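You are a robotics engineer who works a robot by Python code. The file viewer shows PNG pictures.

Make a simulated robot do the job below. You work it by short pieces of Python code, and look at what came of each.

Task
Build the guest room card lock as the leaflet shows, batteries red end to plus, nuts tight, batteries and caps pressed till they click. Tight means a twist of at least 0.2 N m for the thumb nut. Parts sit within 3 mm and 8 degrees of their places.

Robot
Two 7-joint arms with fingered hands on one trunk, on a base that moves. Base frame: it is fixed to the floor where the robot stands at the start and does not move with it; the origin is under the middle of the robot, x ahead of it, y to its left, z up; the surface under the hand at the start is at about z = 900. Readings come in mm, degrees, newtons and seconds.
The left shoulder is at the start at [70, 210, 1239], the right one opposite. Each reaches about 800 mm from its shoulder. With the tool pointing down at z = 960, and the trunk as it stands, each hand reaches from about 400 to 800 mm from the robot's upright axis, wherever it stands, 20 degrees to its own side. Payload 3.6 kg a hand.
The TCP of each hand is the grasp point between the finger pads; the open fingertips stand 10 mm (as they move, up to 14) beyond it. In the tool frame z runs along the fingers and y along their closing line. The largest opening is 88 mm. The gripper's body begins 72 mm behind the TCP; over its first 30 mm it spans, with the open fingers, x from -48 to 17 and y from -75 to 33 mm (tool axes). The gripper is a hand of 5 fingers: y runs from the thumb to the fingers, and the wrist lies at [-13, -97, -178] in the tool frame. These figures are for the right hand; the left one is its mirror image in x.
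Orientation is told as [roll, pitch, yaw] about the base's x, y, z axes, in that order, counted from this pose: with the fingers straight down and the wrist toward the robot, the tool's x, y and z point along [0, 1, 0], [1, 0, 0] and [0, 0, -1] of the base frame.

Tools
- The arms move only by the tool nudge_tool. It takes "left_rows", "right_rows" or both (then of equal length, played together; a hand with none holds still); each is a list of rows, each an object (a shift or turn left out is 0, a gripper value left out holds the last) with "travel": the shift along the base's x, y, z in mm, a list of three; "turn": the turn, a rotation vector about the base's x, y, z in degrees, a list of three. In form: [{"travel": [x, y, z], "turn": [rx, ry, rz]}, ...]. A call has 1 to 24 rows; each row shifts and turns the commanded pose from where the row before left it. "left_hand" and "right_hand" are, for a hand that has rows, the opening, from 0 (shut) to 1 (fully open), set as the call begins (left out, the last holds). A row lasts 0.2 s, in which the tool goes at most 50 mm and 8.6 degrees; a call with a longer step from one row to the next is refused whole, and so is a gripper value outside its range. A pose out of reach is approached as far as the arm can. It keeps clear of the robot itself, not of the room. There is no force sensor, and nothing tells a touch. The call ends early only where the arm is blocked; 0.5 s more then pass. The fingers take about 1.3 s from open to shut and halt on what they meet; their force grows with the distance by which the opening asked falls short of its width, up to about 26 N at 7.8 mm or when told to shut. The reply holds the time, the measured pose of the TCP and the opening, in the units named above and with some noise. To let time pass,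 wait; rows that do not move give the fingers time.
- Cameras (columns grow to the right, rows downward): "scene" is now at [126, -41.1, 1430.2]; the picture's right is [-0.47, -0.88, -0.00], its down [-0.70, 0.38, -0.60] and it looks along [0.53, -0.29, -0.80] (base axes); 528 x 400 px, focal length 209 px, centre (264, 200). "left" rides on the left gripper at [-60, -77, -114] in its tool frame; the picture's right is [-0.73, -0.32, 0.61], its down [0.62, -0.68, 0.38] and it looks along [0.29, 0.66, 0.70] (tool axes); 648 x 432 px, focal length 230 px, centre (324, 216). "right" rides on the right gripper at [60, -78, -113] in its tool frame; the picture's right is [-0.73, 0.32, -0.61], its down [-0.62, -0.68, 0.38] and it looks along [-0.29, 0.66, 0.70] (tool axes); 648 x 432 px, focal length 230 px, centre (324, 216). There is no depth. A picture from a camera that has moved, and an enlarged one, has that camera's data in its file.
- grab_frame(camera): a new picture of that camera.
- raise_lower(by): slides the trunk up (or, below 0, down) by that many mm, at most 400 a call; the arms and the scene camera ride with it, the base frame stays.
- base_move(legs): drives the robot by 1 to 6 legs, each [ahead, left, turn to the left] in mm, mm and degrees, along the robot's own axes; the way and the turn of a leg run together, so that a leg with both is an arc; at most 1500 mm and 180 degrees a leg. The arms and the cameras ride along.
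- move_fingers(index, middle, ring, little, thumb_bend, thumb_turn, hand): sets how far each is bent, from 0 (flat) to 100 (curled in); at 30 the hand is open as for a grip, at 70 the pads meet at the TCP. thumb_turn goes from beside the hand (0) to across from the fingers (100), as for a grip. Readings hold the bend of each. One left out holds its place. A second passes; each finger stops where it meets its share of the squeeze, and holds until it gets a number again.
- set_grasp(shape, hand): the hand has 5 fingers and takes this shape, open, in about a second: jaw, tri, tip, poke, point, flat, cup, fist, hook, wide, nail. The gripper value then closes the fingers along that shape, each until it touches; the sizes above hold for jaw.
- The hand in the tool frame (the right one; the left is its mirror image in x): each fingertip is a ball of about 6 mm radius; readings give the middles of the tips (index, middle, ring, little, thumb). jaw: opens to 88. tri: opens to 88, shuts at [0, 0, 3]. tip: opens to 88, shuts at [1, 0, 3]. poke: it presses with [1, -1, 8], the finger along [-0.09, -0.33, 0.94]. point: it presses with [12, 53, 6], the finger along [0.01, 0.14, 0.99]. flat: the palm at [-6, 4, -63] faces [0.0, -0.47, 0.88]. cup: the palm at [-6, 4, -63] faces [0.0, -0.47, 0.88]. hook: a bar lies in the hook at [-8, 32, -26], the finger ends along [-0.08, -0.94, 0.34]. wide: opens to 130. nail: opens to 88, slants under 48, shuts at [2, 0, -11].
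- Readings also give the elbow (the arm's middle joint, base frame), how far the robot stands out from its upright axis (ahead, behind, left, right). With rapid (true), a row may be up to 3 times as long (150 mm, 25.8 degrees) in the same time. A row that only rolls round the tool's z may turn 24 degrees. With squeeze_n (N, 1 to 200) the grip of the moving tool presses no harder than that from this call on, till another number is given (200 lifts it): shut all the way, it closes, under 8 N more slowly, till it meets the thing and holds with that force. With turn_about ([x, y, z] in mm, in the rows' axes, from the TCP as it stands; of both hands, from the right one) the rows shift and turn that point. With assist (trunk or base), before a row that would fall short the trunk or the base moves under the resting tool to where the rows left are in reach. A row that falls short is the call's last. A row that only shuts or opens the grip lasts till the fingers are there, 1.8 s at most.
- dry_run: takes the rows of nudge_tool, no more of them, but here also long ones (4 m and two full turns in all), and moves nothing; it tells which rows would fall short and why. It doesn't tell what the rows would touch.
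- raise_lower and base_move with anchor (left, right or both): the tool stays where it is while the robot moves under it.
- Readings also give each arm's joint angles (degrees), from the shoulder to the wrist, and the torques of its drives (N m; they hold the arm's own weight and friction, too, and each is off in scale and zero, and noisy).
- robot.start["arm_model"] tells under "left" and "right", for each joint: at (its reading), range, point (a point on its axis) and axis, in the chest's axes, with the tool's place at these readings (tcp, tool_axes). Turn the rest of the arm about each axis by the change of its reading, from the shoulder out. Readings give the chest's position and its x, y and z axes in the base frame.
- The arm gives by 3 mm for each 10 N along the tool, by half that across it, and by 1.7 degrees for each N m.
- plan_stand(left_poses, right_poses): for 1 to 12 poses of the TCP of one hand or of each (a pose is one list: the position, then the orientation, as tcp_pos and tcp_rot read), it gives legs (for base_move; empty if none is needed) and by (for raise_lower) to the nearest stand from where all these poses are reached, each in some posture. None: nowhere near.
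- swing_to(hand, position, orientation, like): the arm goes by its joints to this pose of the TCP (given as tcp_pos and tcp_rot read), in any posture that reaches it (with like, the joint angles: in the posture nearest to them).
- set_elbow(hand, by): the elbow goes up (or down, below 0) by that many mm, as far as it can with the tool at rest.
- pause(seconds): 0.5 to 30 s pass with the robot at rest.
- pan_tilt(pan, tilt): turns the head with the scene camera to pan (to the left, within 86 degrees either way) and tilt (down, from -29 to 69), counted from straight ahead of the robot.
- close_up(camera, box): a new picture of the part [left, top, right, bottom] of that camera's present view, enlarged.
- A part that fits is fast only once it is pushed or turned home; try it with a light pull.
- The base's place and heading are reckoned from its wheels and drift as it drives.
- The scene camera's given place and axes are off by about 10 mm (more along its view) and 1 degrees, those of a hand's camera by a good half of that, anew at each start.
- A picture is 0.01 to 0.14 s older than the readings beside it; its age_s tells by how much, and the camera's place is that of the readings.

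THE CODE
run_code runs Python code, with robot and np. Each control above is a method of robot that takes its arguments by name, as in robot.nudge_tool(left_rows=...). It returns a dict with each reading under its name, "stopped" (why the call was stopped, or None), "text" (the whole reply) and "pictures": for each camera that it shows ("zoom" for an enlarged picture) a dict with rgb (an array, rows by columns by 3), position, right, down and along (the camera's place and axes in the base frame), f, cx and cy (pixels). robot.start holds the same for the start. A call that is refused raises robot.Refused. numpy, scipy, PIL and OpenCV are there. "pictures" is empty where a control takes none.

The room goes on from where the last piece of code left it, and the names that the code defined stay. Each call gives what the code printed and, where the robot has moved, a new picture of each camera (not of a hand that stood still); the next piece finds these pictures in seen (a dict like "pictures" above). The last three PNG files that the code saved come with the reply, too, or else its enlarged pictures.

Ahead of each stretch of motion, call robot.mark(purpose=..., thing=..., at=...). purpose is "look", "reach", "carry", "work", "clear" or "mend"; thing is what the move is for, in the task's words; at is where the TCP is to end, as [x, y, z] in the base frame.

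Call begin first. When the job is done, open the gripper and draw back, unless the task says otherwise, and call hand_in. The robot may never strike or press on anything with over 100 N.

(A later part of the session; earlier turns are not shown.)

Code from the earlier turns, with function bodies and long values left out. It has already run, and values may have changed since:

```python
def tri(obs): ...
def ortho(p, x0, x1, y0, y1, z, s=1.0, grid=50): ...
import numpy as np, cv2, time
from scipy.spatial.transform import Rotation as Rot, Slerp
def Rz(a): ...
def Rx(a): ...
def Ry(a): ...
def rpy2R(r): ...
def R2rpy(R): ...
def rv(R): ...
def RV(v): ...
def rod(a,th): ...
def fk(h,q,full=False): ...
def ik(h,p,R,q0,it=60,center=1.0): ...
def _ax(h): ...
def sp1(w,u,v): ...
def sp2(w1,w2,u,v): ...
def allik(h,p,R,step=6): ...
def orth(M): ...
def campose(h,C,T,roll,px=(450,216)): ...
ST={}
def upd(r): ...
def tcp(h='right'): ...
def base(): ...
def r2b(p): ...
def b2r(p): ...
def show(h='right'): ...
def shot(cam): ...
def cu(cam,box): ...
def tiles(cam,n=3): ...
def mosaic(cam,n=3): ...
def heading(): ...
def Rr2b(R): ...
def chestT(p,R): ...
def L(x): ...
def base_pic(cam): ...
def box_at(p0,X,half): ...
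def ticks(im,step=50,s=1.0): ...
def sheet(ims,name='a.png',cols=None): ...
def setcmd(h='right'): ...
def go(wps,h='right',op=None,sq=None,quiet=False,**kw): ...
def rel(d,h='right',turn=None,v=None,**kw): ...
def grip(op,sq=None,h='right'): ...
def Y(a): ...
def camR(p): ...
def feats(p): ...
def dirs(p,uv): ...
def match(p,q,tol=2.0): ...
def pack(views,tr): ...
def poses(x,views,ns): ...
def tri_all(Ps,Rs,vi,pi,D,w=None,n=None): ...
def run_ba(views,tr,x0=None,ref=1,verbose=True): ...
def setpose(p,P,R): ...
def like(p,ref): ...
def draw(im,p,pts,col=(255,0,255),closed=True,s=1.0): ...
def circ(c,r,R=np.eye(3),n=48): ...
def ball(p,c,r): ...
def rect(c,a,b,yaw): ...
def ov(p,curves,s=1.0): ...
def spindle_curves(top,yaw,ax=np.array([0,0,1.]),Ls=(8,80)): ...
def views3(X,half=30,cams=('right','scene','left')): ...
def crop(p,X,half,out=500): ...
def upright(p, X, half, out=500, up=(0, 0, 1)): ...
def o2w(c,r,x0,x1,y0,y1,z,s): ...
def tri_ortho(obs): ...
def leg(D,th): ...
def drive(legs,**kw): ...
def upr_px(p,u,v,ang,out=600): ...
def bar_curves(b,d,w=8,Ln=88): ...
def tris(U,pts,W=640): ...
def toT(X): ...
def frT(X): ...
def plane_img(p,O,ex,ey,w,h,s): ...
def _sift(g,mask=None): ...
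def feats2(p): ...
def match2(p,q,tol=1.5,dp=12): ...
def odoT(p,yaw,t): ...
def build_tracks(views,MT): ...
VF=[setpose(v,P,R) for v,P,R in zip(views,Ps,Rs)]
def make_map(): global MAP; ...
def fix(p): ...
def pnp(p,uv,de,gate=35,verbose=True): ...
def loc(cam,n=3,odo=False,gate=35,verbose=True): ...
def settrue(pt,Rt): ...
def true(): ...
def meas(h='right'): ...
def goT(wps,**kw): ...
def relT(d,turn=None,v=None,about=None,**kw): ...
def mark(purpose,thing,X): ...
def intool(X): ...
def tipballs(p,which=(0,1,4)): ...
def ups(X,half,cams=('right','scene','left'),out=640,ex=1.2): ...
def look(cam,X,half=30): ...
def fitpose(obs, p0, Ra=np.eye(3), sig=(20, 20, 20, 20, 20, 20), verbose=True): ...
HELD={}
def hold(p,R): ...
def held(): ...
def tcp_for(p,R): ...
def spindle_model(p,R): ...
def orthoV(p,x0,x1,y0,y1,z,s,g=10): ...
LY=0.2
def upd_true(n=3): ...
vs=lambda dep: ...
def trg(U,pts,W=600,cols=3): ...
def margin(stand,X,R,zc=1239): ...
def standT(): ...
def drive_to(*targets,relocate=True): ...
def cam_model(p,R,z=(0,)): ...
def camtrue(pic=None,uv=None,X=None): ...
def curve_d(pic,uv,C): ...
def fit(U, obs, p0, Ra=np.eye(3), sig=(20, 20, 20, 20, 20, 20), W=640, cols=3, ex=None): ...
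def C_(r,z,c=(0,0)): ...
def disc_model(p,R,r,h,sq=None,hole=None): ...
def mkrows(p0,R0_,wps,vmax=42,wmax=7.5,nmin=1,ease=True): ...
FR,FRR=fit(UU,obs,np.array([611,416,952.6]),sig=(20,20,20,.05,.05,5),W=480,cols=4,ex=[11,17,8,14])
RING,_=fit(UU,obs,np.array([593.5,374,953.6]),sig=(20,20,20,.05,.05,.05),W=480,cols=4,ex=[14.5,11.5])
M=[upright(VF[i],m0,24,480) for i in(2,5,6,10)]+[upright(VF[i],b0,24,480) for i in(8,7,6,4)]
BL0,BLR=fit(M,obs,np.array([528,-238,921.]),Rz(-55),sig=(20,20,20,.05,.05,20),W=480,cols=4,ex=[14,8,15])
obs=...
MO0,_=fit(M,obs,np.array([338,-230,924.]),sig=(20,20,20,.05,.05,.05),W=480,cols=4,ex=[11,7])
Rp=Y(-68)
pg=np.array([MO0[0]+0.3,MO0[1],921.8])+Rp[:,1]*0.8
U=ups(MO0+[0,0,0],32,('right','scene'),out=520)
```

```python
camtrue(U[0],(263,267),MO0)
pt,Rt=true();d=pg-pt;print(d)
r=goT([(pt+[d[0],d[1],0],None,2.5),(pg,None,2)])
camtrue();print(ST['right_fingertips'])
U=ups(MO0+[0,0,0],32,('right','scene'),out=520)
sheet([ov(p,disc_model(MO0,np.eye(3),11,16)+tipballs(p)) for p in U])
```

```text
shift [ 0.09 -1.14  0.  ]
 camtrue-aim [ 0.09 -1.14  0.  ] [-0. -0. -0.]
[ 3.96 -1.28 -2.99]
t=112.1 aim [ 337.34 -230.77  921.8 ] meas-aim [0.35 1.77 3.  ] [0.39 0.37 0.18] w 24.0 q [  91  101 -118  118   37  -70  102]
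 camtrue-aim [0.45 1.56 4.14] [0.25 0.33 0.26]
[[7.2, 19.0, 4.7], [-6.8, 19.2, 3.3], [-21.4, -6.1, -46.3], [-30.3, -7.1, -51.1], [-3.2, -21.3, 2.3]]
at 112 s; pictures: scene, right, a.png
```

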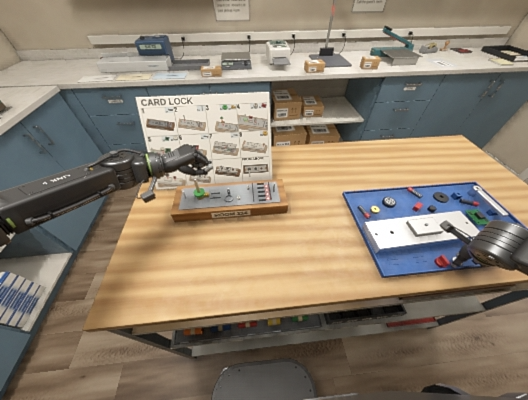

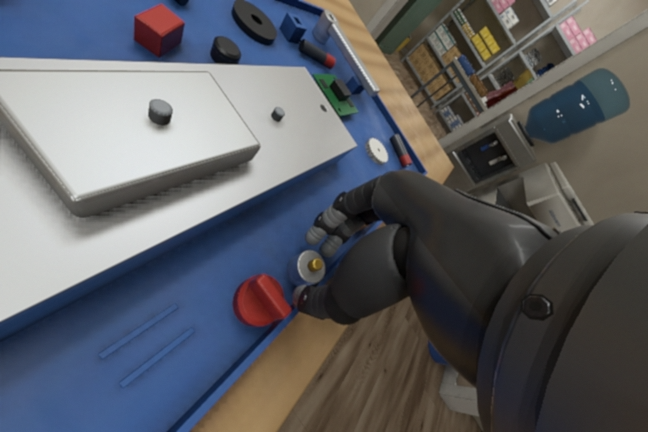

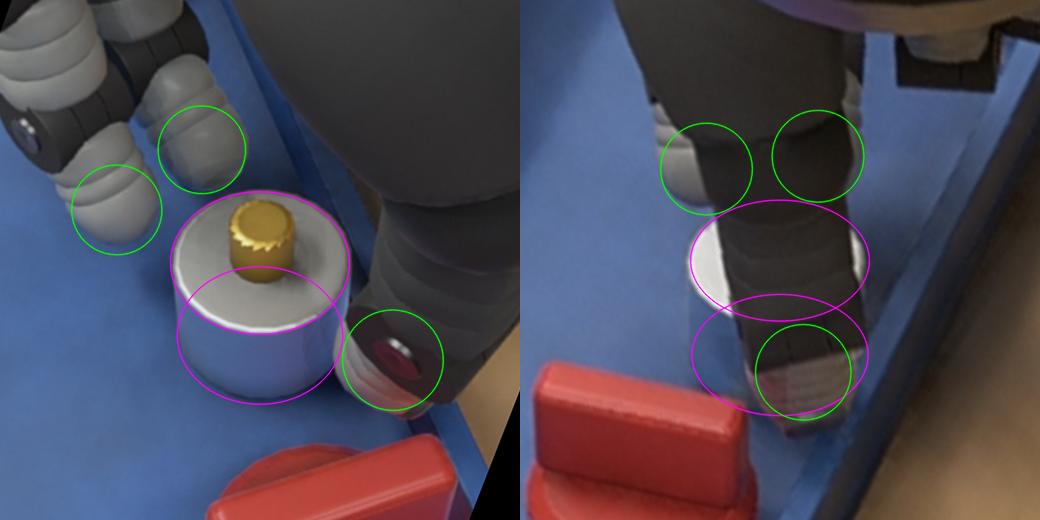

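```python
mark('mend','motor',MO0)
settrue(pg,Rp)
Rp=Y(-75)
pg=np.array([MO0[0]+0.5,MO0[1],922.3])+Rp[:,1]*1.0
r=goT([(pg+[0,0,8],Rp,4),(pg,Rp,3)],op=0.29)
camtrue();print(ST['right_fingertips'])
U=ups(MO0+[0,0,0],32,('right','scene'),out=520)
sheet([ov(p,disc_model(MO0,np.eye(3),11,16)+tipballs(p)) for p in U])
```

```text
t=114.0 aim [ 337.5  -230.99  922.3 ] meas-aim [ 2.55 -1.18 -3.5 ] [0.29 0.08 0.18] w 23.0 q [  91   99 -118  117   38  -74  110]
 camtrue-aim [ 2.48 -0.23 -4.53] [0.39 0.11 0.1 ]
[[7.6, 18.4, 4.1], [-6.7, 18.1, 2.9], [-21.4, -6.1, -46.3], [-30.3, -7.1, -51.1], [2.0, -19.3, 3.1]]
at 114 s; pictures: scene, right, a.png
```

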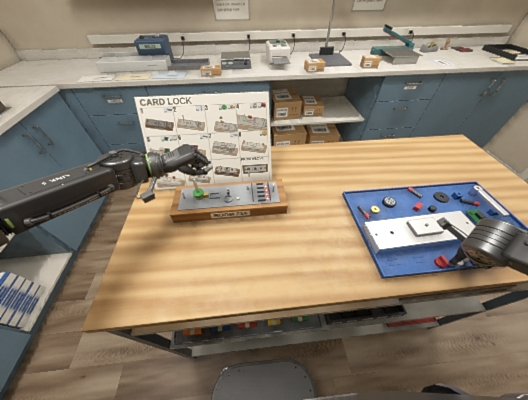

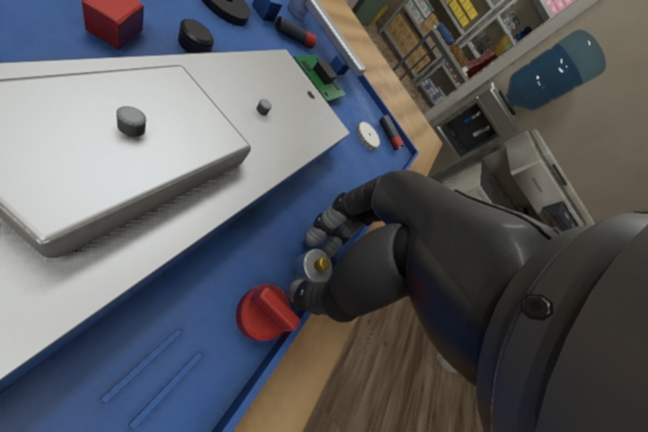

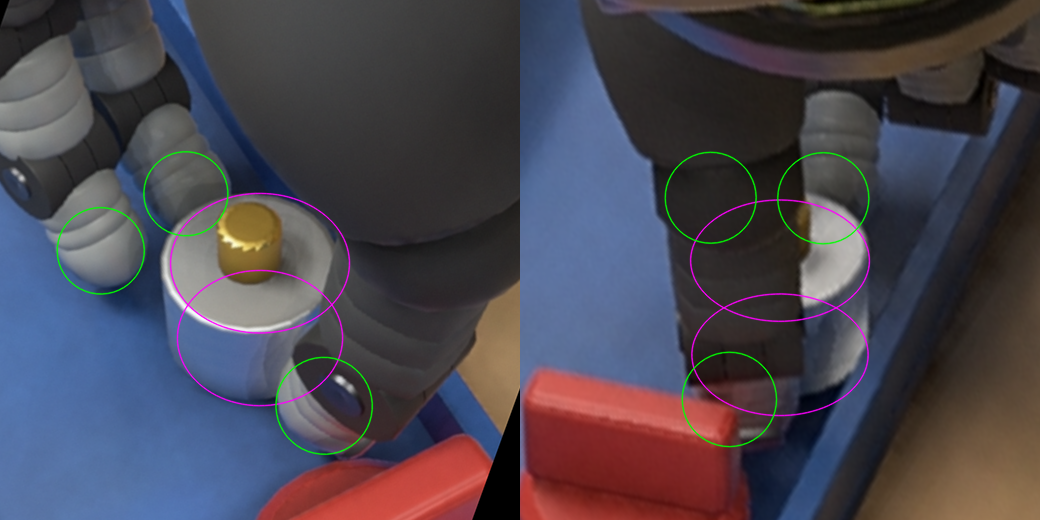

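```python
camtrue(U[0],(249,263),MO0);print(intool(MO0))
r=relT([-1.0,0,4])
grip(0,sq=8)
camtrue();hold(MO0,np.eye(3))
H0=cu('right',[256,228,364,300])
mark('carry','motor',RING+[0,0,10])
pt,Rt=true()
r=goT([(pt+[0,0,24],None,8)])
H1=cu('right',[256,228,364,300]);print(ST['right_fingertips'],HELD['p'])
sheet([H0,H1])
```

```text
shift [-1.42  0.16  0.  ]
 camtrue-aim [-1.42  0.16  0.  ] [ 0. -0. -0.]
[-1.48 -1.51 -4.56]
t=114.5 aim [ 337.56 -231.07  921.77] meas-aim [ 0.73 -2.09 -0.37] [-0.1  -0.04  0.08] w 23.0 q [  91   99 -118  118   38  -74  109]
grip w 12.7 tips [[8.9, 11.6, 4.0], [-7.6, 14.2, 3.3], [-20.6, -5.5, -52.4], [-30.1, -6.3, -57.9], [0.1, -13.2, 2.3]] err [-0.17  0.76 -0.75]
 camtrue-aim [1.44 0.38 1.09] [-0.15  0.08  0.03]
t=117.6 aim [ 339.   -230.69  946.86] meas-aim [-0.66 -2.35 -1.46] [0.12 0.   0.05] w 12.6 q [  92  101 -114  120   41  -78  105]
[[8.9, 11.6, 4.0], [-7.6, 14.2, 3.3], [-20.3, -4.6, -54.8], [-31.4, -5.3, -59.3], [0.1, -13.2, 2.3]] [-2.01 -1.22  0.53]
at 118 s; pictures: scene, right, a.png
```

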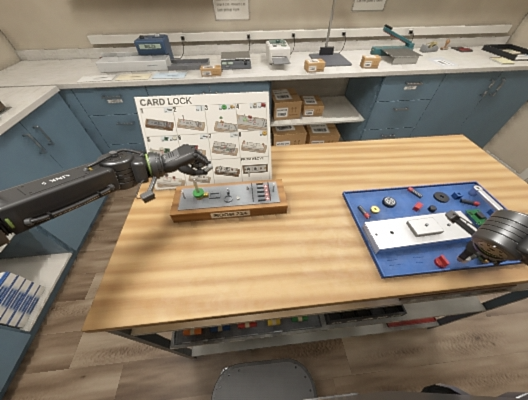

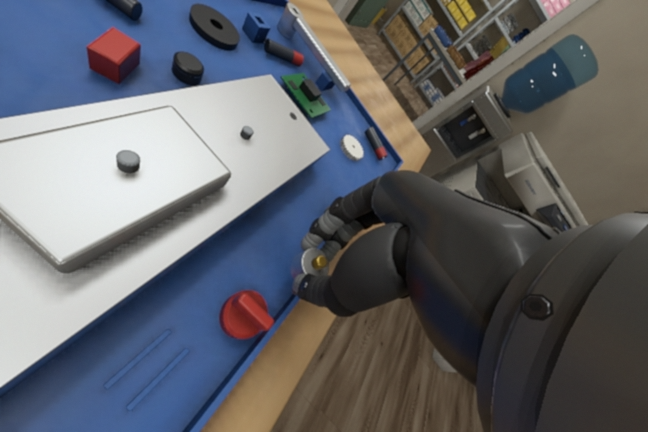

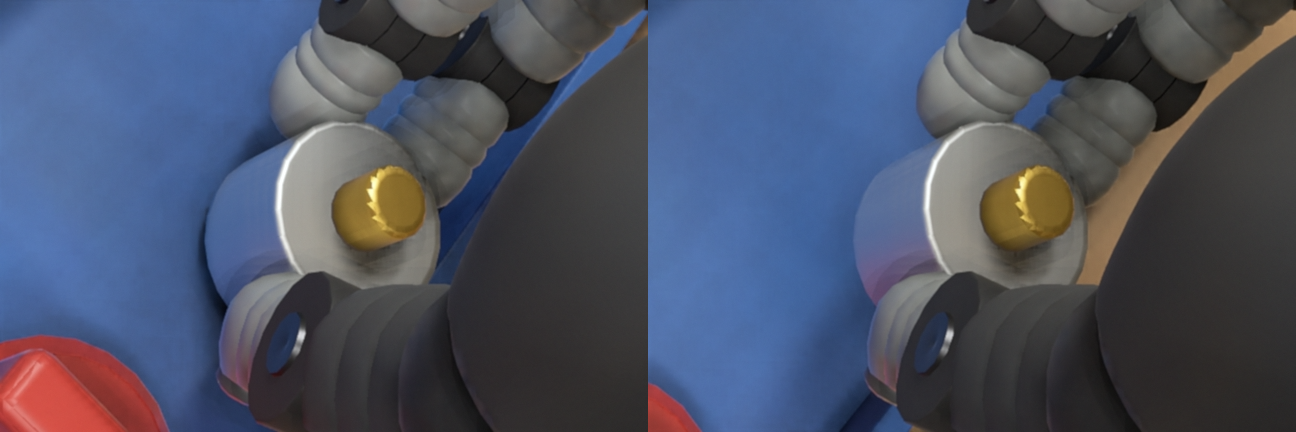

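```python
pt,Rt=true();s=standT()
r=goT([(pt+[20,10,55],Y(-60),35),([590,s[1]-115,1015],Y(65),42)],wmax=8.2)
drive_to((0,492,0))
upd_true();loc('left')
hp,hR=held()
U=ups(hp-[0,0,5],24)
def motor_model(p,R): return disc_model(p,R,11,16)+[C_(3.8,6.4)@R.T+p]
sheet([ov(p,motor_model(hp,hR)) for p in U])
```

```text
t=122.3 aim [ 590.    194.98 1015.  ] meas-aim [-1.17  1.99 -1.4 ] [ 0.13  0.05 -0.22] w 13.8 q [ 89  39 -96  82 108 -49 -29]
 loc scene n 686 / 851 near 0 d [-1.38 -5.78  0.21] [ 0.01 -0.   -0.11] sd 0.13
stand [ -3.74 496.01  -0.13] t 124.7 tcp [ 590.76  385.28 1012.6 ]
 loc right n 386 / 549 near 375 d [ 0.31 -0.07  0.68] [0.02 0.07 0.06] sd 0.1
 true-aim [-0.63 -0.47  0.63] [-0.05 -0.02 -0.02]
 loc left n 647 / 908 near 623 d [ 1.71 -0.71 -0.09] [ 0.05  0.05 -0.01] sd 0.07
at 125 s; pictures: scene, right, left, a.png
```

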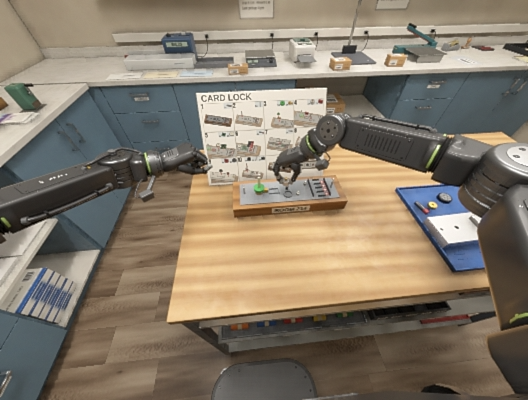

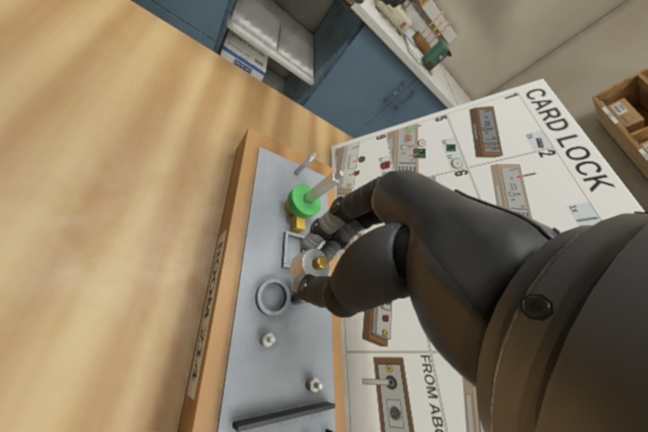

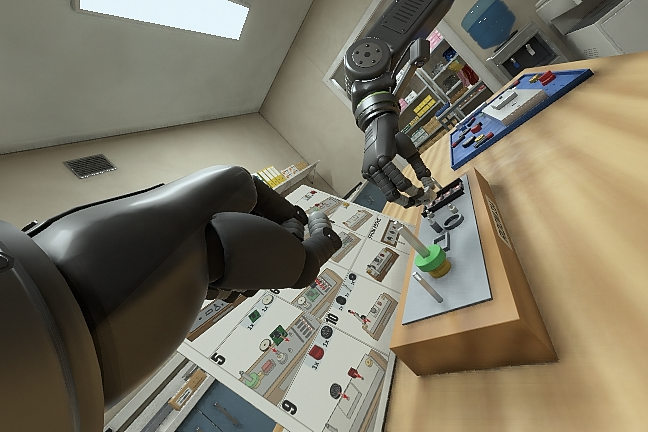

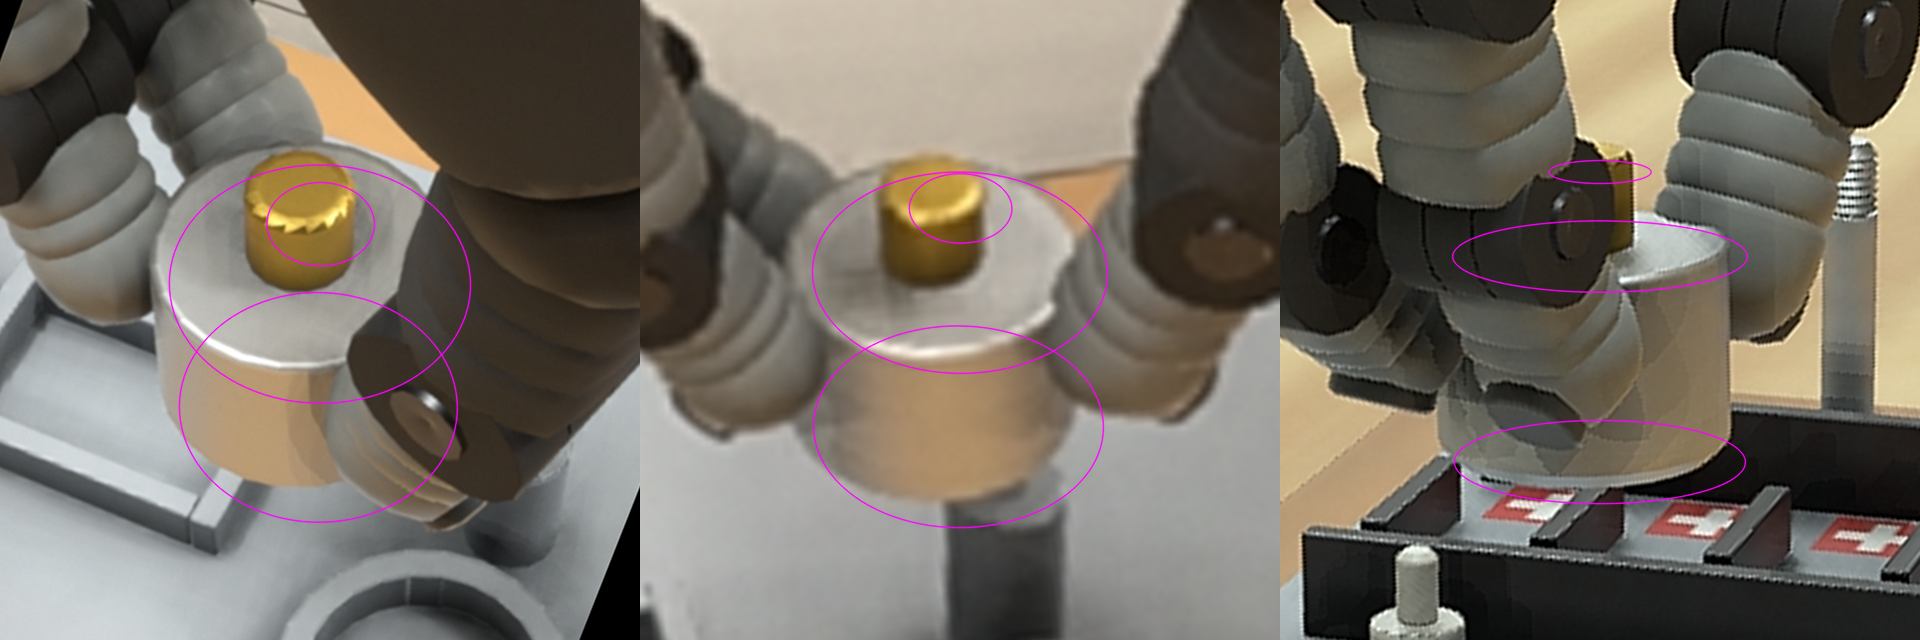

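```python
obs=[(lambda h:(0,0,h),[(299,187),(932,187)]),(C_(10.8,-0.4),[(153,275),(260,364),(190,333),(930,352),(787,250),(1727,240),(1640,282)]),(C_(10.5,-15.7),[(290,486),(200,452),(935,500),(1585,487),(1690,470)]),(('cyl',11),[(156,360),(1729,380),(1729,300),(1439,410)])]
hp,hR=fit(U,obs,hp,hR,sig=(20,20,20,5,5,.05),ex=[6.6]);hold(hp,hR)
Rm=Rz(Rot.from_matrix(hR).as_euler('zyx',degrees=True)[0])
pg,Rg=tcp_for(RING+[0,0,16+2.5],Rm)
r=goT([(pg+[0,0,14],Rg,14),(pg,Rg,5)])
upd_true(2);loc('left',2,verbose=False)
hp,hR=held();print(hp-RING,Rot.from_matrix(hR).as_euler('zyx',degrees=True)[::-1])
U=ups(hp-[0,0,10],28,('right','left'),out=560)
sheet([ov(p,motor_model(hp,hR)+[(circ(RING,11.4),(0,255,0))]) for p in U])
```

```text
fit [ 592.32  384.94 1014.22] tilt/yaw [ -0.29   1.42 139.72] ex [6.6] sd [0.08 0.08 0.11 0.59 0.49 0.05 0.18] rms 0.13 max 0.25
t=126.3 aim [591.28 372.81 970.98] meas-aim [-0.54 -0.12 -1.68] [0.01 0.11 0.  ] w 14.4 q [ 84  40 -96  81 106 -45 -33]
 loc right n 441 / 552 near 435 d [ 0.26 -0.85  0.19] [ 0.05  0.03 -0.02] sd 0.12
 true-aim [-0.56 -0.39 -0.28] [-0.09  0.11 -0.  ]
[-0.56 -0.39 18.21] [ -0.09   0.11 139.71]
at 126 s; pictures: scene, right, a.png
```

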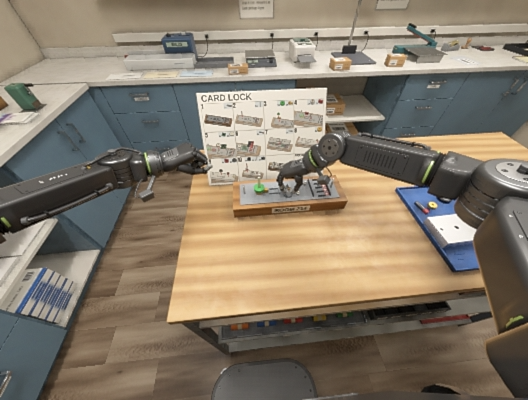

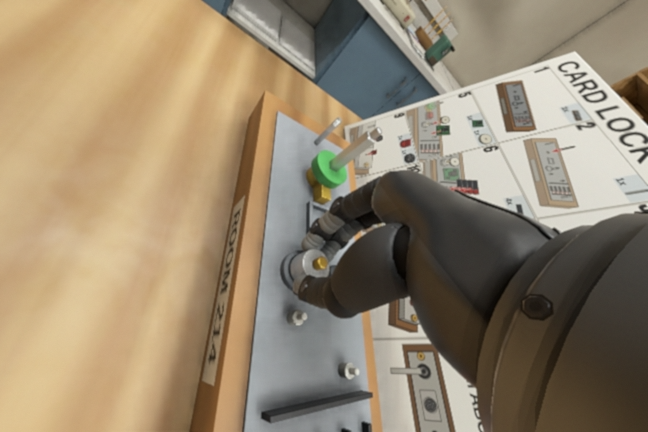

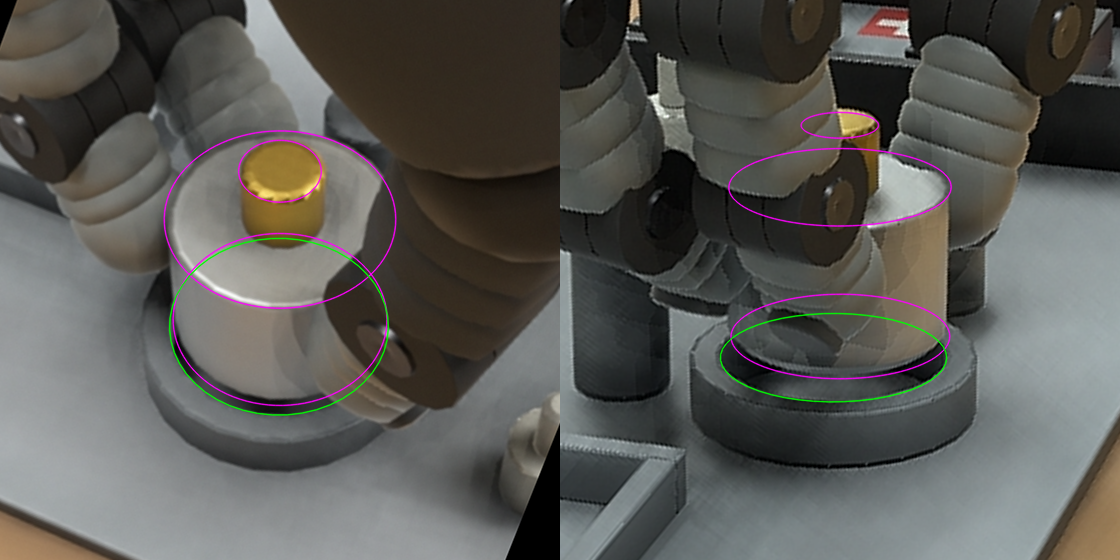

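```python
pg,Rg=tcp_for(RING+[0,0,16-4.3],Rm)
r=goT([(pg+[0,0,5],Rg,2),(pg,Rg,2)])
upd_true(2);hp,hR=held();print(hp-RING)
U=ups(hp-[0,0,8],26,('right','left'),out=420)
sheet([ov(p,motor_model(hp,hR)+[(circ(RING,11.4),(0,255,0))]) for p in U])
```

```text
t=127.6 aim [591.28 372.81 964.18] meas-aim [-0.45  0.77 -0.88] [0.01 0.11 0.  ] w 14.4 q [ 83  40 -96  81 105 -44 -33]
 loc right n 418 / 545 near 411 d [-0.67 -0.39  0.09] [-0.06 -0.03 -0.06] sd 0.12
 true-aim [-0.03 -0.31 -0.24] [-0.08  0.09  0.02]
[-0.03 -0.31 11.46]
at 128 s; pictures: scene, right, a.png
```

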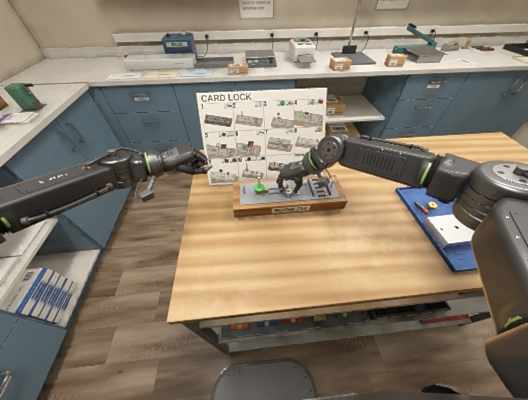

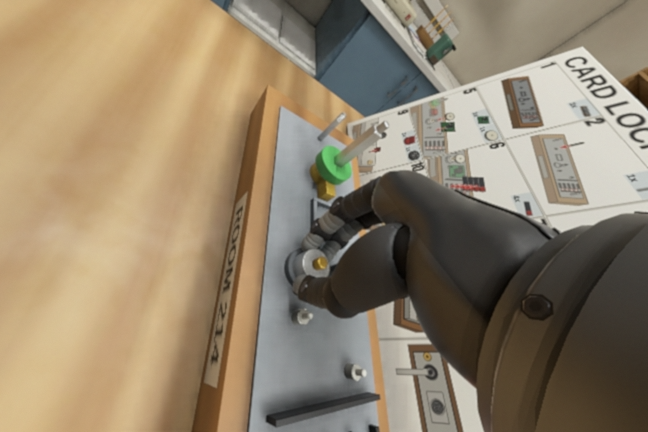

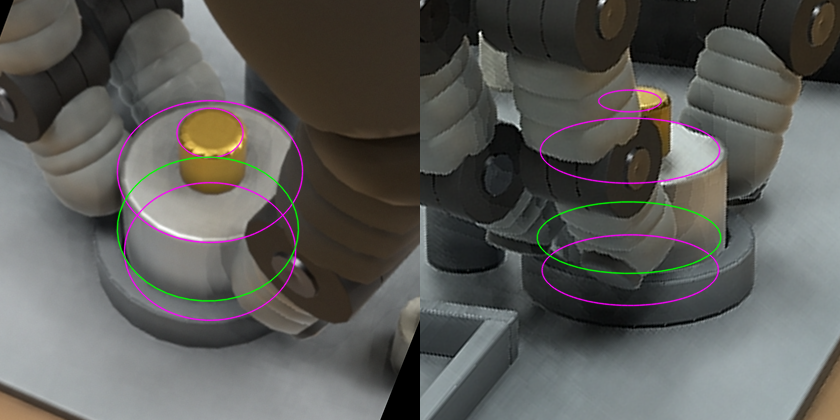

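```python
mark('clear','motor',RING+[0,-20,70])
grip(0.28)
pt,Rt=true()
r=goT([(pt+[0,0,30],None,15),(pt+[-10,-60,65],Y(50),35)])
loc('left',2,verbose=False)
MS=RING.copy();MS[2]=947.64+16
U=ups(MS-[0,0,4],24,('left',),out=420)
im0=ov(U[0],motor_model(MS,np.eye(3)))
mark('reach','red block',BL0)
Rp=Y(33.45)
drive_to((0,200,0))
r=goT([(BL0+[0,0,38],Rp)],op=0.28)
camtrue();print(ST['right_fingertips'])
def box_model(p,R,a,b,h): 
    rs=[rect([0,0,z],a,b,0)@R.T+p for z in(-1,-h)]
    return rs+[np.array([rs[0][k],rs[1][k]]) for k in range(4)]
U=ups(BL0+[0,0,0],30,('right',))
sheet([ov(U[0],box_model(BL0,BLR,28,16,18)+tipballs(U[0])),im0])
```

```text
grip w 22.4 tips [[8.1, 17.8, 3.5], [-7.2, 18.4, 4.0], [-20.7, -5.9, -46.6], [-31.2, -6.3, -54.3], [-0.3, -19.0, 2.9]] err [-1.57  0.39 -0.43]
t=131.2 aim [ 581.25  312.5  1028.94] meas-aim [-0.44  1.89  0.16] [ 0.23 -0.19 -0.23] w 22.4 q [ 92  51 -98  92  99 -47 -13]
 loc scene n 820 / 1008 near 1 d [-1.48  7.56 -0.03] [ 0.02  0.   -0.15] sd 0.1
stand [  4.88 195.71   0.41] t 134.0 tcp [ 587.24   20.65 1028.6 ]
t=136.3 aim [ 526.83 -237.76  962.8 ] meas-aim [-0.29 -0.72  2.3 ] [ 0.28 -0.06 -0.14] w 22.4 q [ 80  78 -95  84 113 -43 -39]
 camtrue-aim [-1.39  0.45  2.17] [ 0.27 -0.11 -0.07]
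[[8.1, 17.8, 3.5], [-7.2, 18.4, 4.0], [-20.7, -5.9, -46.6], [-31.3, -7.0, -52.4], [-0.3, -19.0, 2.9]]
at 136 s; pictures: scene, right, left, a.png
```

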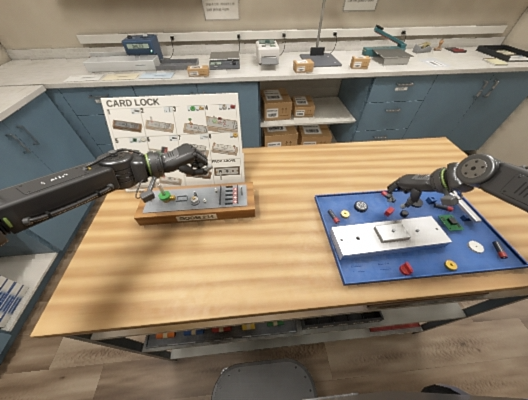

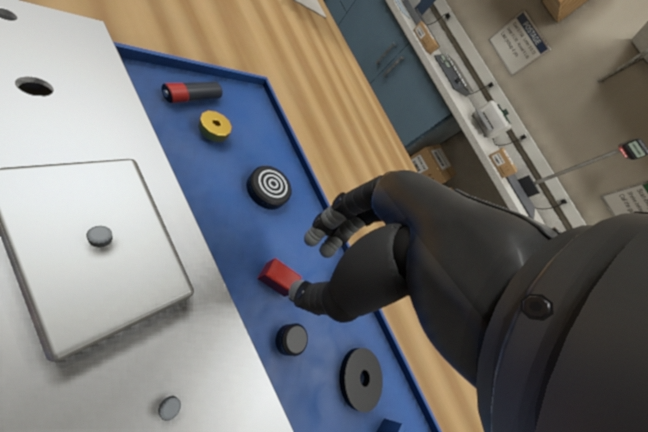

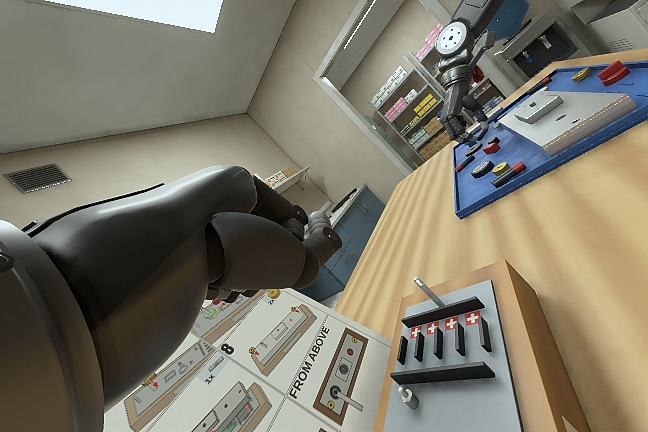

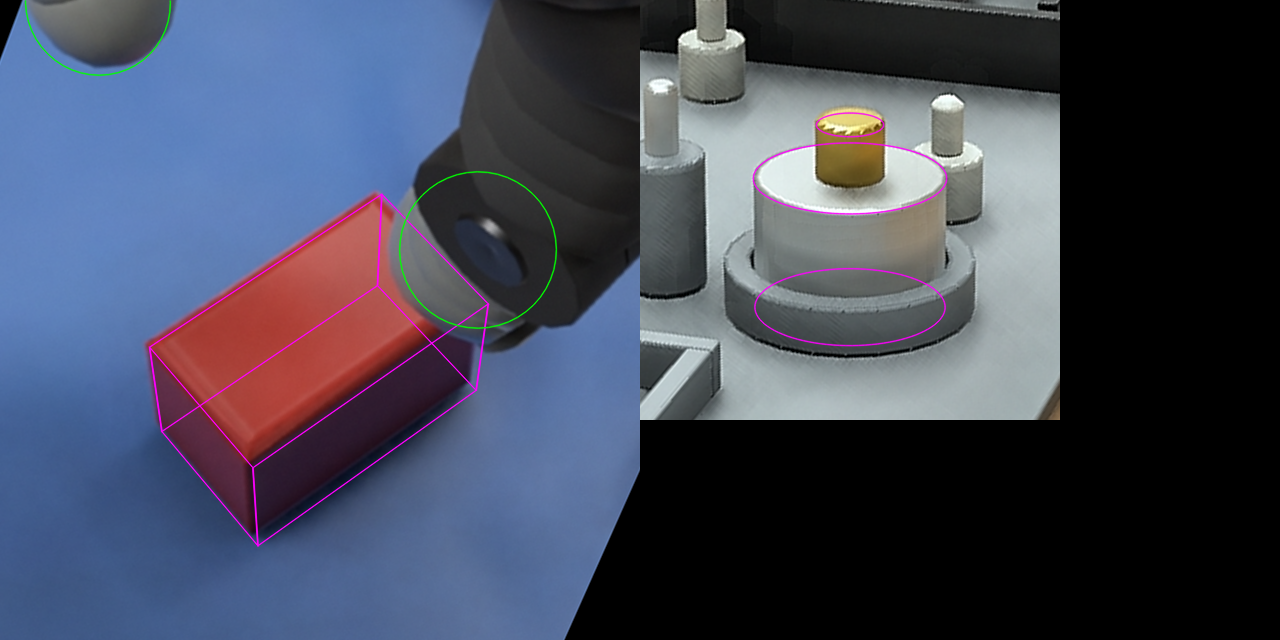

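```python
camtrue(U[0],(249,460),BL0+BLR@[-14,-8,-1])
pg=np.array([BL0[0],BL0[1],923.6])+Rp[:,1]*0.5
r=goT([(pg+[0,0,14],Rp,10),(pg,Rp,5)])
camtrue();print(intool(BL0))
U=ups(BL0+[0,0,0],28,('right',),out=480)
sheet([ov(U[0],box_model(BL0,BLR,28,16,18)+tipballs(U[0]))])
```

```text
shift [-0.81 -0.31  0.  ]
 camtrue-aim [-0.81 -0.31  0.  ] [ 0. -0.  0.]
t=138.0 aim [ 527.25 -237.48  923.6 ] meas-aim [ 2.15 -2.08 -3.2 ] [-0.14  0.03 -0.04] w 22.4 q [ 74  75 -95  80 116 -38 -44]
 camtrue-aim [ 2.83 -1.16 -2.95] [-0.26  0.12 -0.08]
[ 2.51 -2.24 -4.15]
at 138 s; pictures: scene, right, a.png
```

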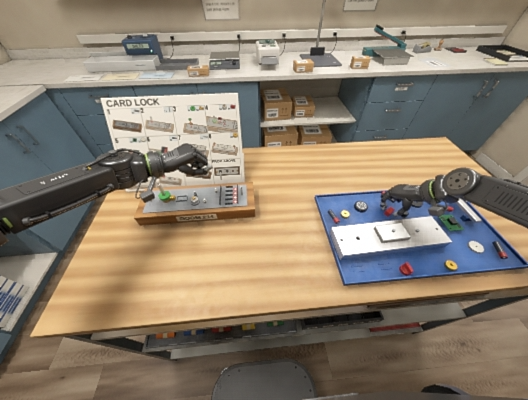

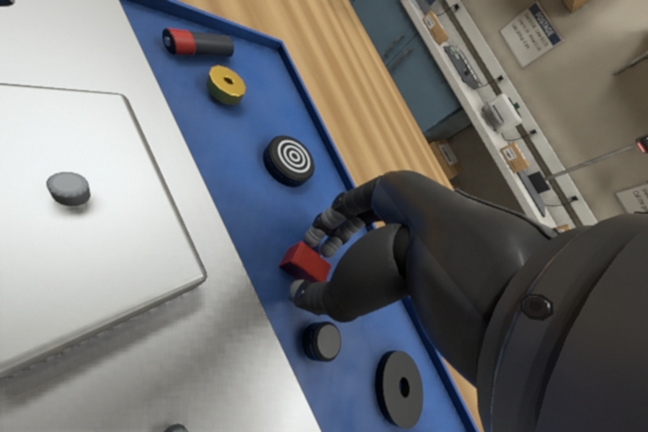

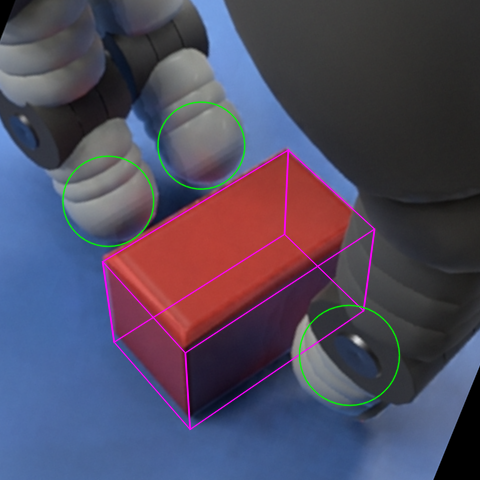

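```python
grip(0,sq=8)
camtrue();hold(BL0,BLR)
mark('carry','red block',FR+[0,0,10])
pt,Rt=true();s=standT()
pg,Rg=tcp_for(FR+[0,0,40],Rz(-90+LY))
r=goT([(pt+[0,0,16],None,8),(pt+[5,15,65],None,30),([600,s[1]-115,1020],Rg,42)],wmax=8.2)
drive_to((0,520,0))
upd_true();loc('left')
hp,hR=held();print(ST['right_fingertips'])
U=ups(hp-[0,0,9],26)
sheet([ov(p,box_model(hp,hR,28,16,18)) for p in U])
```

```text
grip w 11.2 tips [[6.8, 12.2, 3.8], [-8.3, 12.5, 2.8], [-21.4, -5.8, -50.9], [-29.9, -6.0, -56.1], [0.0, -12.2, 1.9]] err [-0.92 -1.89 -1.13]
 camtrue-aim [-0.09 -0.15  0.01] [-0.04 -0.01 -0.02]
t=143.5 aim [ 600.     80.71 1020.  ] meas-aim [-0.9   0.36 -0.3 ] [-0.11 -0.17  0.31] w 10.8 q [ 91  37 -98  99  54 -67  71]
 loc scene n 670 / 820 near 0 d [ 2.42 -9.95  0.3 ] [ 0.03 -0.01 -0.  ] sd 0.13
stand [  3.03 518.9   -0.19] t 146.2 tcp [ 593.7   391.02 1017.8 ]
 loc right n 768 / 1045 near 659 d [-0.35  0.77 -0.17] [ 0.09 -0.03 -0.02] sd 0.06
 true-aim [ 0.37 -0.54  2.76] [ 0.08  0.1  -0.05]
 loc left n 681 / 948 near 656 d [ 0.61 -0.52 -0.26] [ 0.05 -0.09  0.08] sd 0.07
[[6.9, 10.6, 3.6], [-7.4, 10.6, 3.4], [-20.7, -3.2, -55.1], [-31.4, -4.4, -58.7], [0.7, -13.1, 3.1]]
at 146 s; pictures: scene, right, left, a.png
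```

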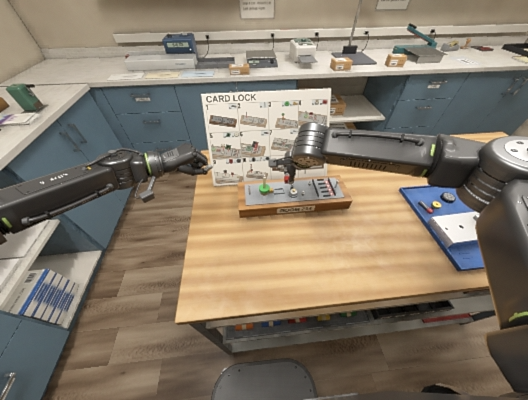

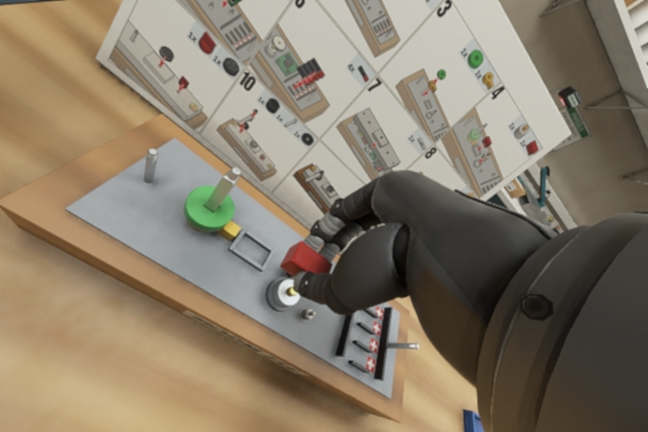

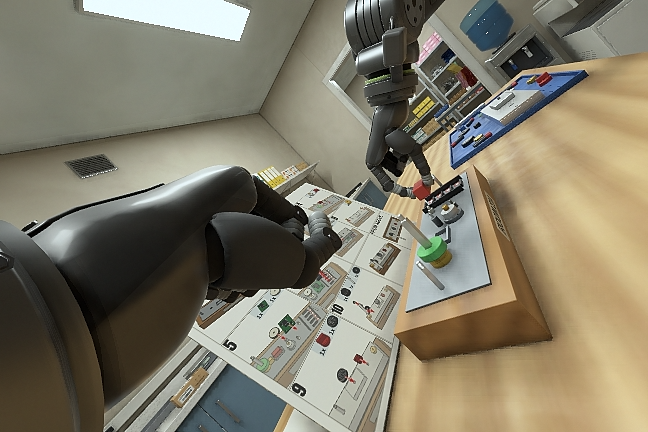

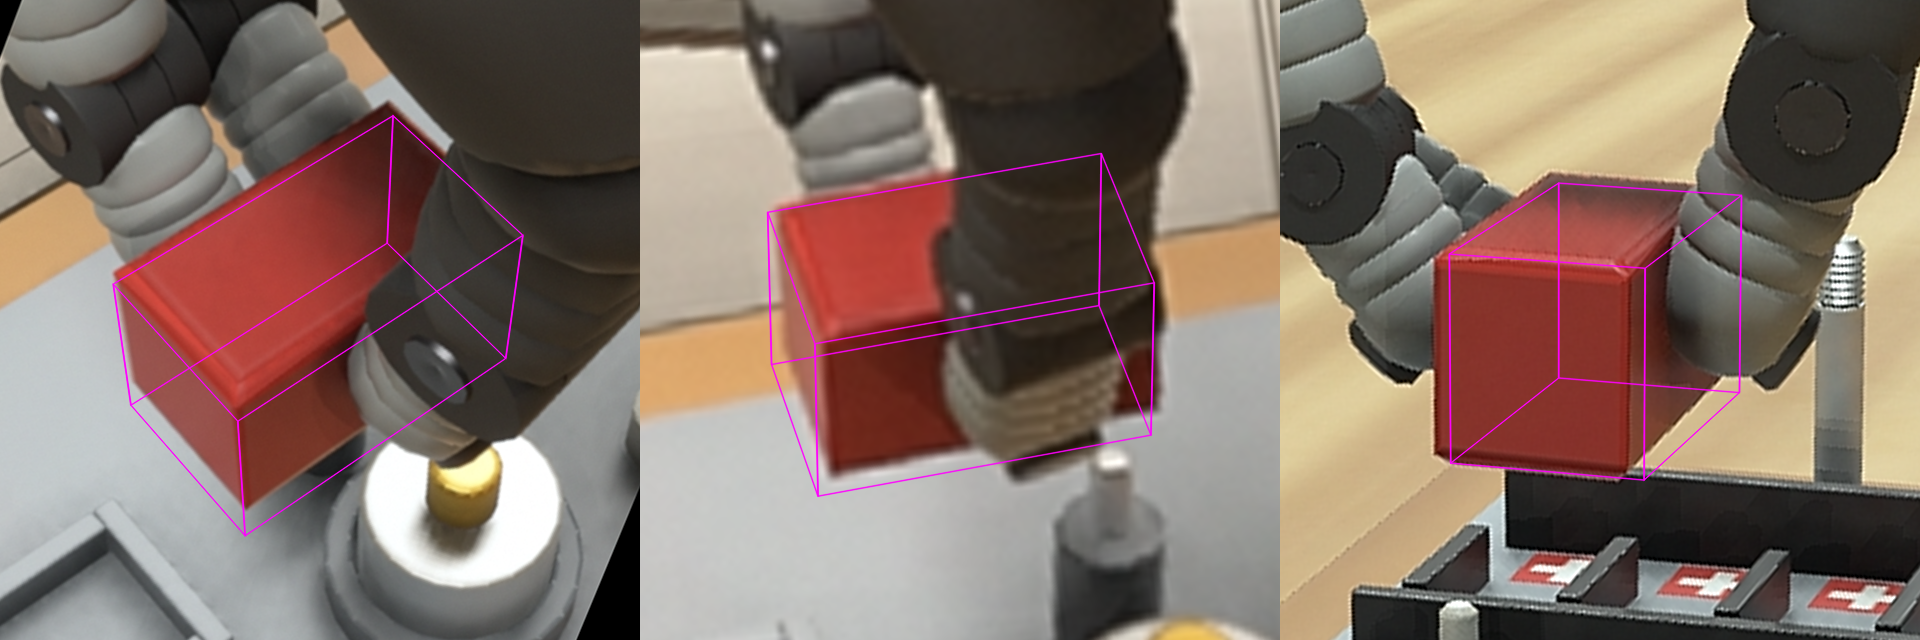

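```python
a,b=14,8
obs=[((-a,b,-1),[(115,272),(1436,263),(777,207)]),((-a,-b,-1),[(238,408),(1630,281),(822,337)]),((a,b,-1),[(390,101)]),((-a,-b,-17),[(246,511),(1626,470),(830,473)]),((-a,b,-17),[(131,380),(1435,454)]),((a,-b,-17),[(1160,408)])]
hp,hR=fit(U,obs,hp,hR);hold(hp,hR)
Rb=Rz(-90+LY)
pg,Rg=tcp_for(FR+[0,0,18+2.5],Rb)
r=goT([(pg+[0,0,18],Rg,14),(pg,Rg,5)])
upd_true(2);loc('left',2,verbose=False)
hp,hR=held();print(hp-FR,Rot.from_matrix(hR).as_euler('zyx',degrees=True)[::-1])
U=ups(hp-[0,0,12],28,('right','left'),out=520)
sheet([ov(p,box_model(hp,hR,28,16,17)+[(rect(FR,17,28.6,LY),(0,255,0))]) for p in U])
```

```text
fit [ 593.58  392.09 1024.11] tilt/yaw [ -1.68  -1.29 -90.17] ex [] sd [0.1  0.09 0.11 0.34 0.32 0.29] rms 0.16 max 0.42
t=148.1 aim [611.63 414.54 970.44] meas-aim [-0.45 -2.7  -0.94] [ 0.06 -0.   -0.23] w 10.9 q [ 85  32 -98  90  52 -62  72]
 loc right n 731 / 909 near 728 d [-0.15  0.53  1.22] [ 0.04 -0.06 -0.03] sd 0.11
 true-aim [ 0.17 -1.49 -0.24] [ 0.   -0.06 -0.21]
[ 0.17 -1.49 20.26] [  0.    -0.06 -90.01]
at 148 s; pictures: scene, right, a.png
```

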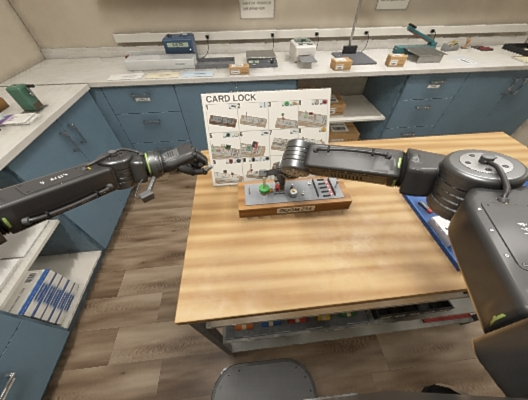

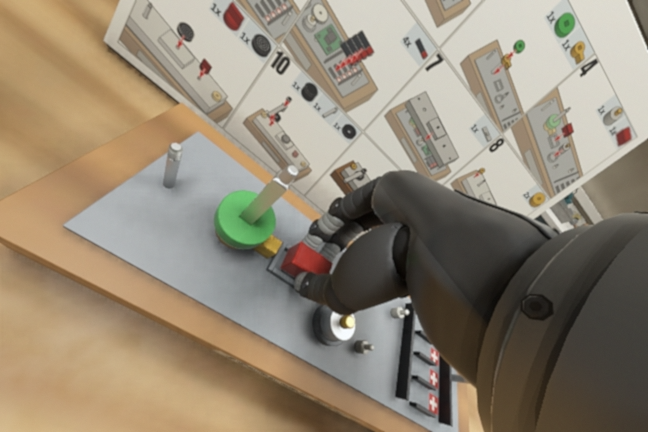

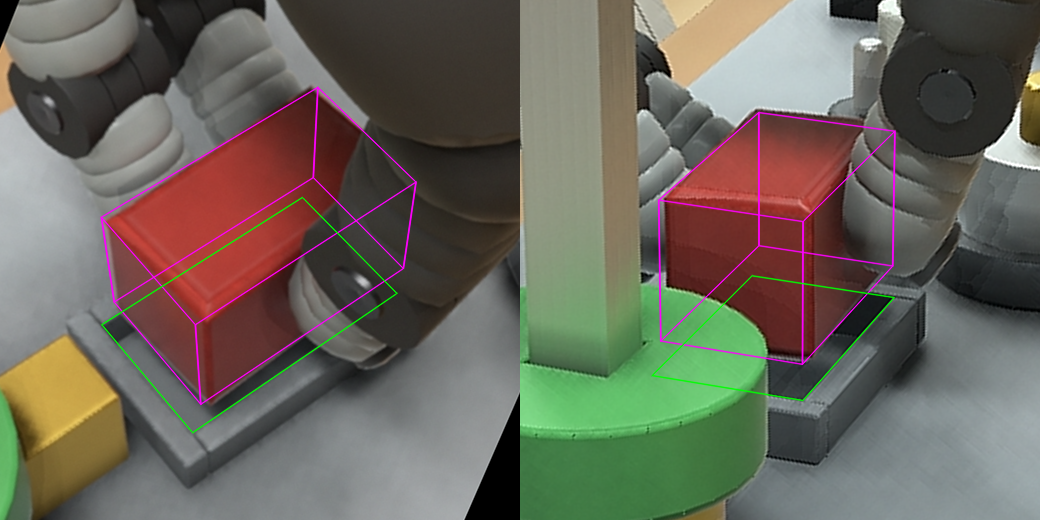

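```python
obs=[((-a,b,-1),[(108,218),(666,199)]),((-a,-b,-1),[(209,320),(814,217)]),((a,b,-1),[(316,86)]),((-a,-b,-17),[(212,402),(814,357)]),((-a,b,-17),[(118,302)])]
hp,hR=fit(U,obs,hp,hR,W=520);hold(hp,hR)
pg,Rg=tcp_for(FR+[0,0.3,18+1],Rb)
r=goT([(pg,Rg,1.5),(pg-[0,0,4.5],Rg,1.5)])
upd_true(2);loc('left',2,verbose=False)
hp,hR=held();print(hp-FR,Rot.from_matrix(hR).as_euler('zyx',degrees=True)[::-1])
U=ups(hp-[0,0,12],28,('right','left'),out=520)
sheet([ov(p,box_model(hp,hR,28,16,17)+[(rect(FR,17,28.6,LY),(0,255,0))]) for p in U])
```

```text
fit [611.48 413.7  973.76] tilt/yaw [  1.13   0.39 -87.17] ex [] sd [0.13 0.13 0.2  0.51 0.44 0.34] rms 0.15 max 0.32
t=149.3 aim [611.53 415.6  964.5 ] meas-aim [-0.81  0.66  1.4 ] [0.1  0.24 0.23] w 11.0 q [ 85  30 -99  90  50 -65  74]
 loc right n 723 / 877 near 716 d [-0.02  1.45  1.23] [-0.01 -0.01  0.04] sd 0.09
 true-aim [0.25 1.23 2.35] [0.09 0.17 0.12]
[ 0.26  1.53 16.85] [  0.09   0.17 -89.68]
at 149 s; pictures: scene, right, a.png
```

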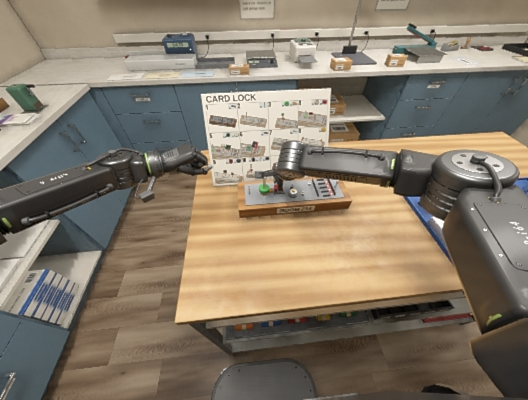

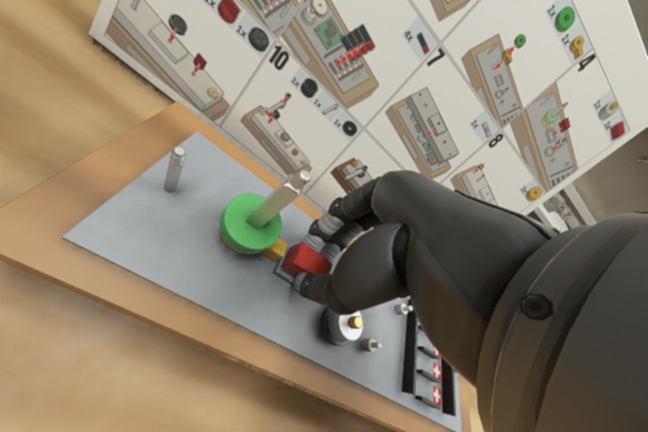

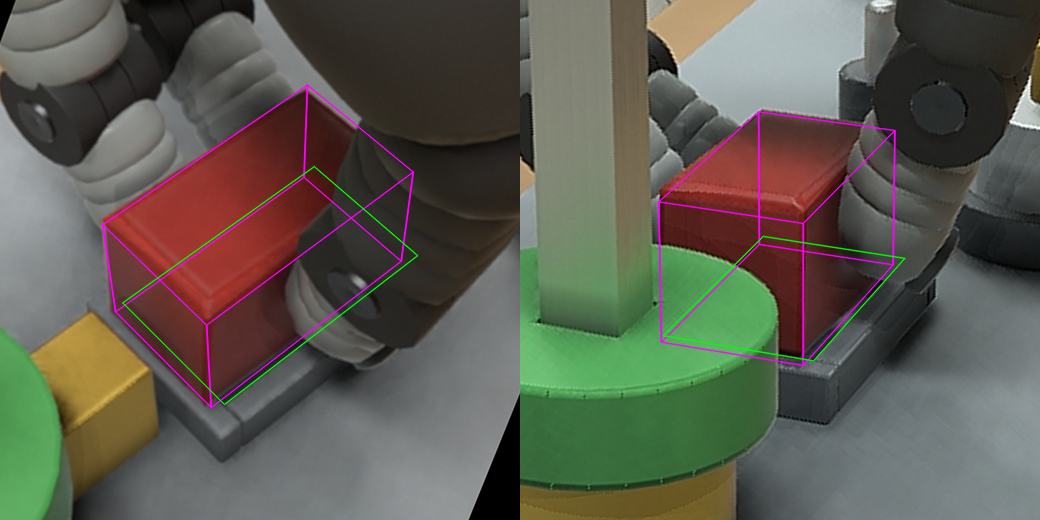

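```python
pt,Rt=true()
r=goT([(pt+[0,-1.7,2.0],None,2),(pt+[-0.1,-1.7,0],None,1.5)])
upd_true(2)
hp,hR=held();print(hp-FR,Rot.from_matrix(hR).as_euler('zyx',degrees=True)[::-1])
U=ups(hp-[0,0,12],28,('right','left'),out=520)
sheet([ov(p,box_model(hp,hR,28,16,17)+[(rect(FR,17,28.6,LY),(0,255,0))]) for p in U])
```

```text
t=150.2 aim [611.68 415.13 966.85] meas-aim [ 0.63 -0.85 -0.15] [0.01 0.07 0.12] w 11.0 q [ 85  30 -99  90  50 -65  74]
 loc right n 706 / 863 near 702 d [0.41 0.03 0.73] [ 0.08 -0.01 -0.1 ] sd 0.11
 true-aim [ 0.11  0.23 -0.06] [0.03 0.03 0.01]
[ 0.27  0.05 16.79] [  0.12   0.2  -89.67]
at 150 s; pictures: scene, a.png
```

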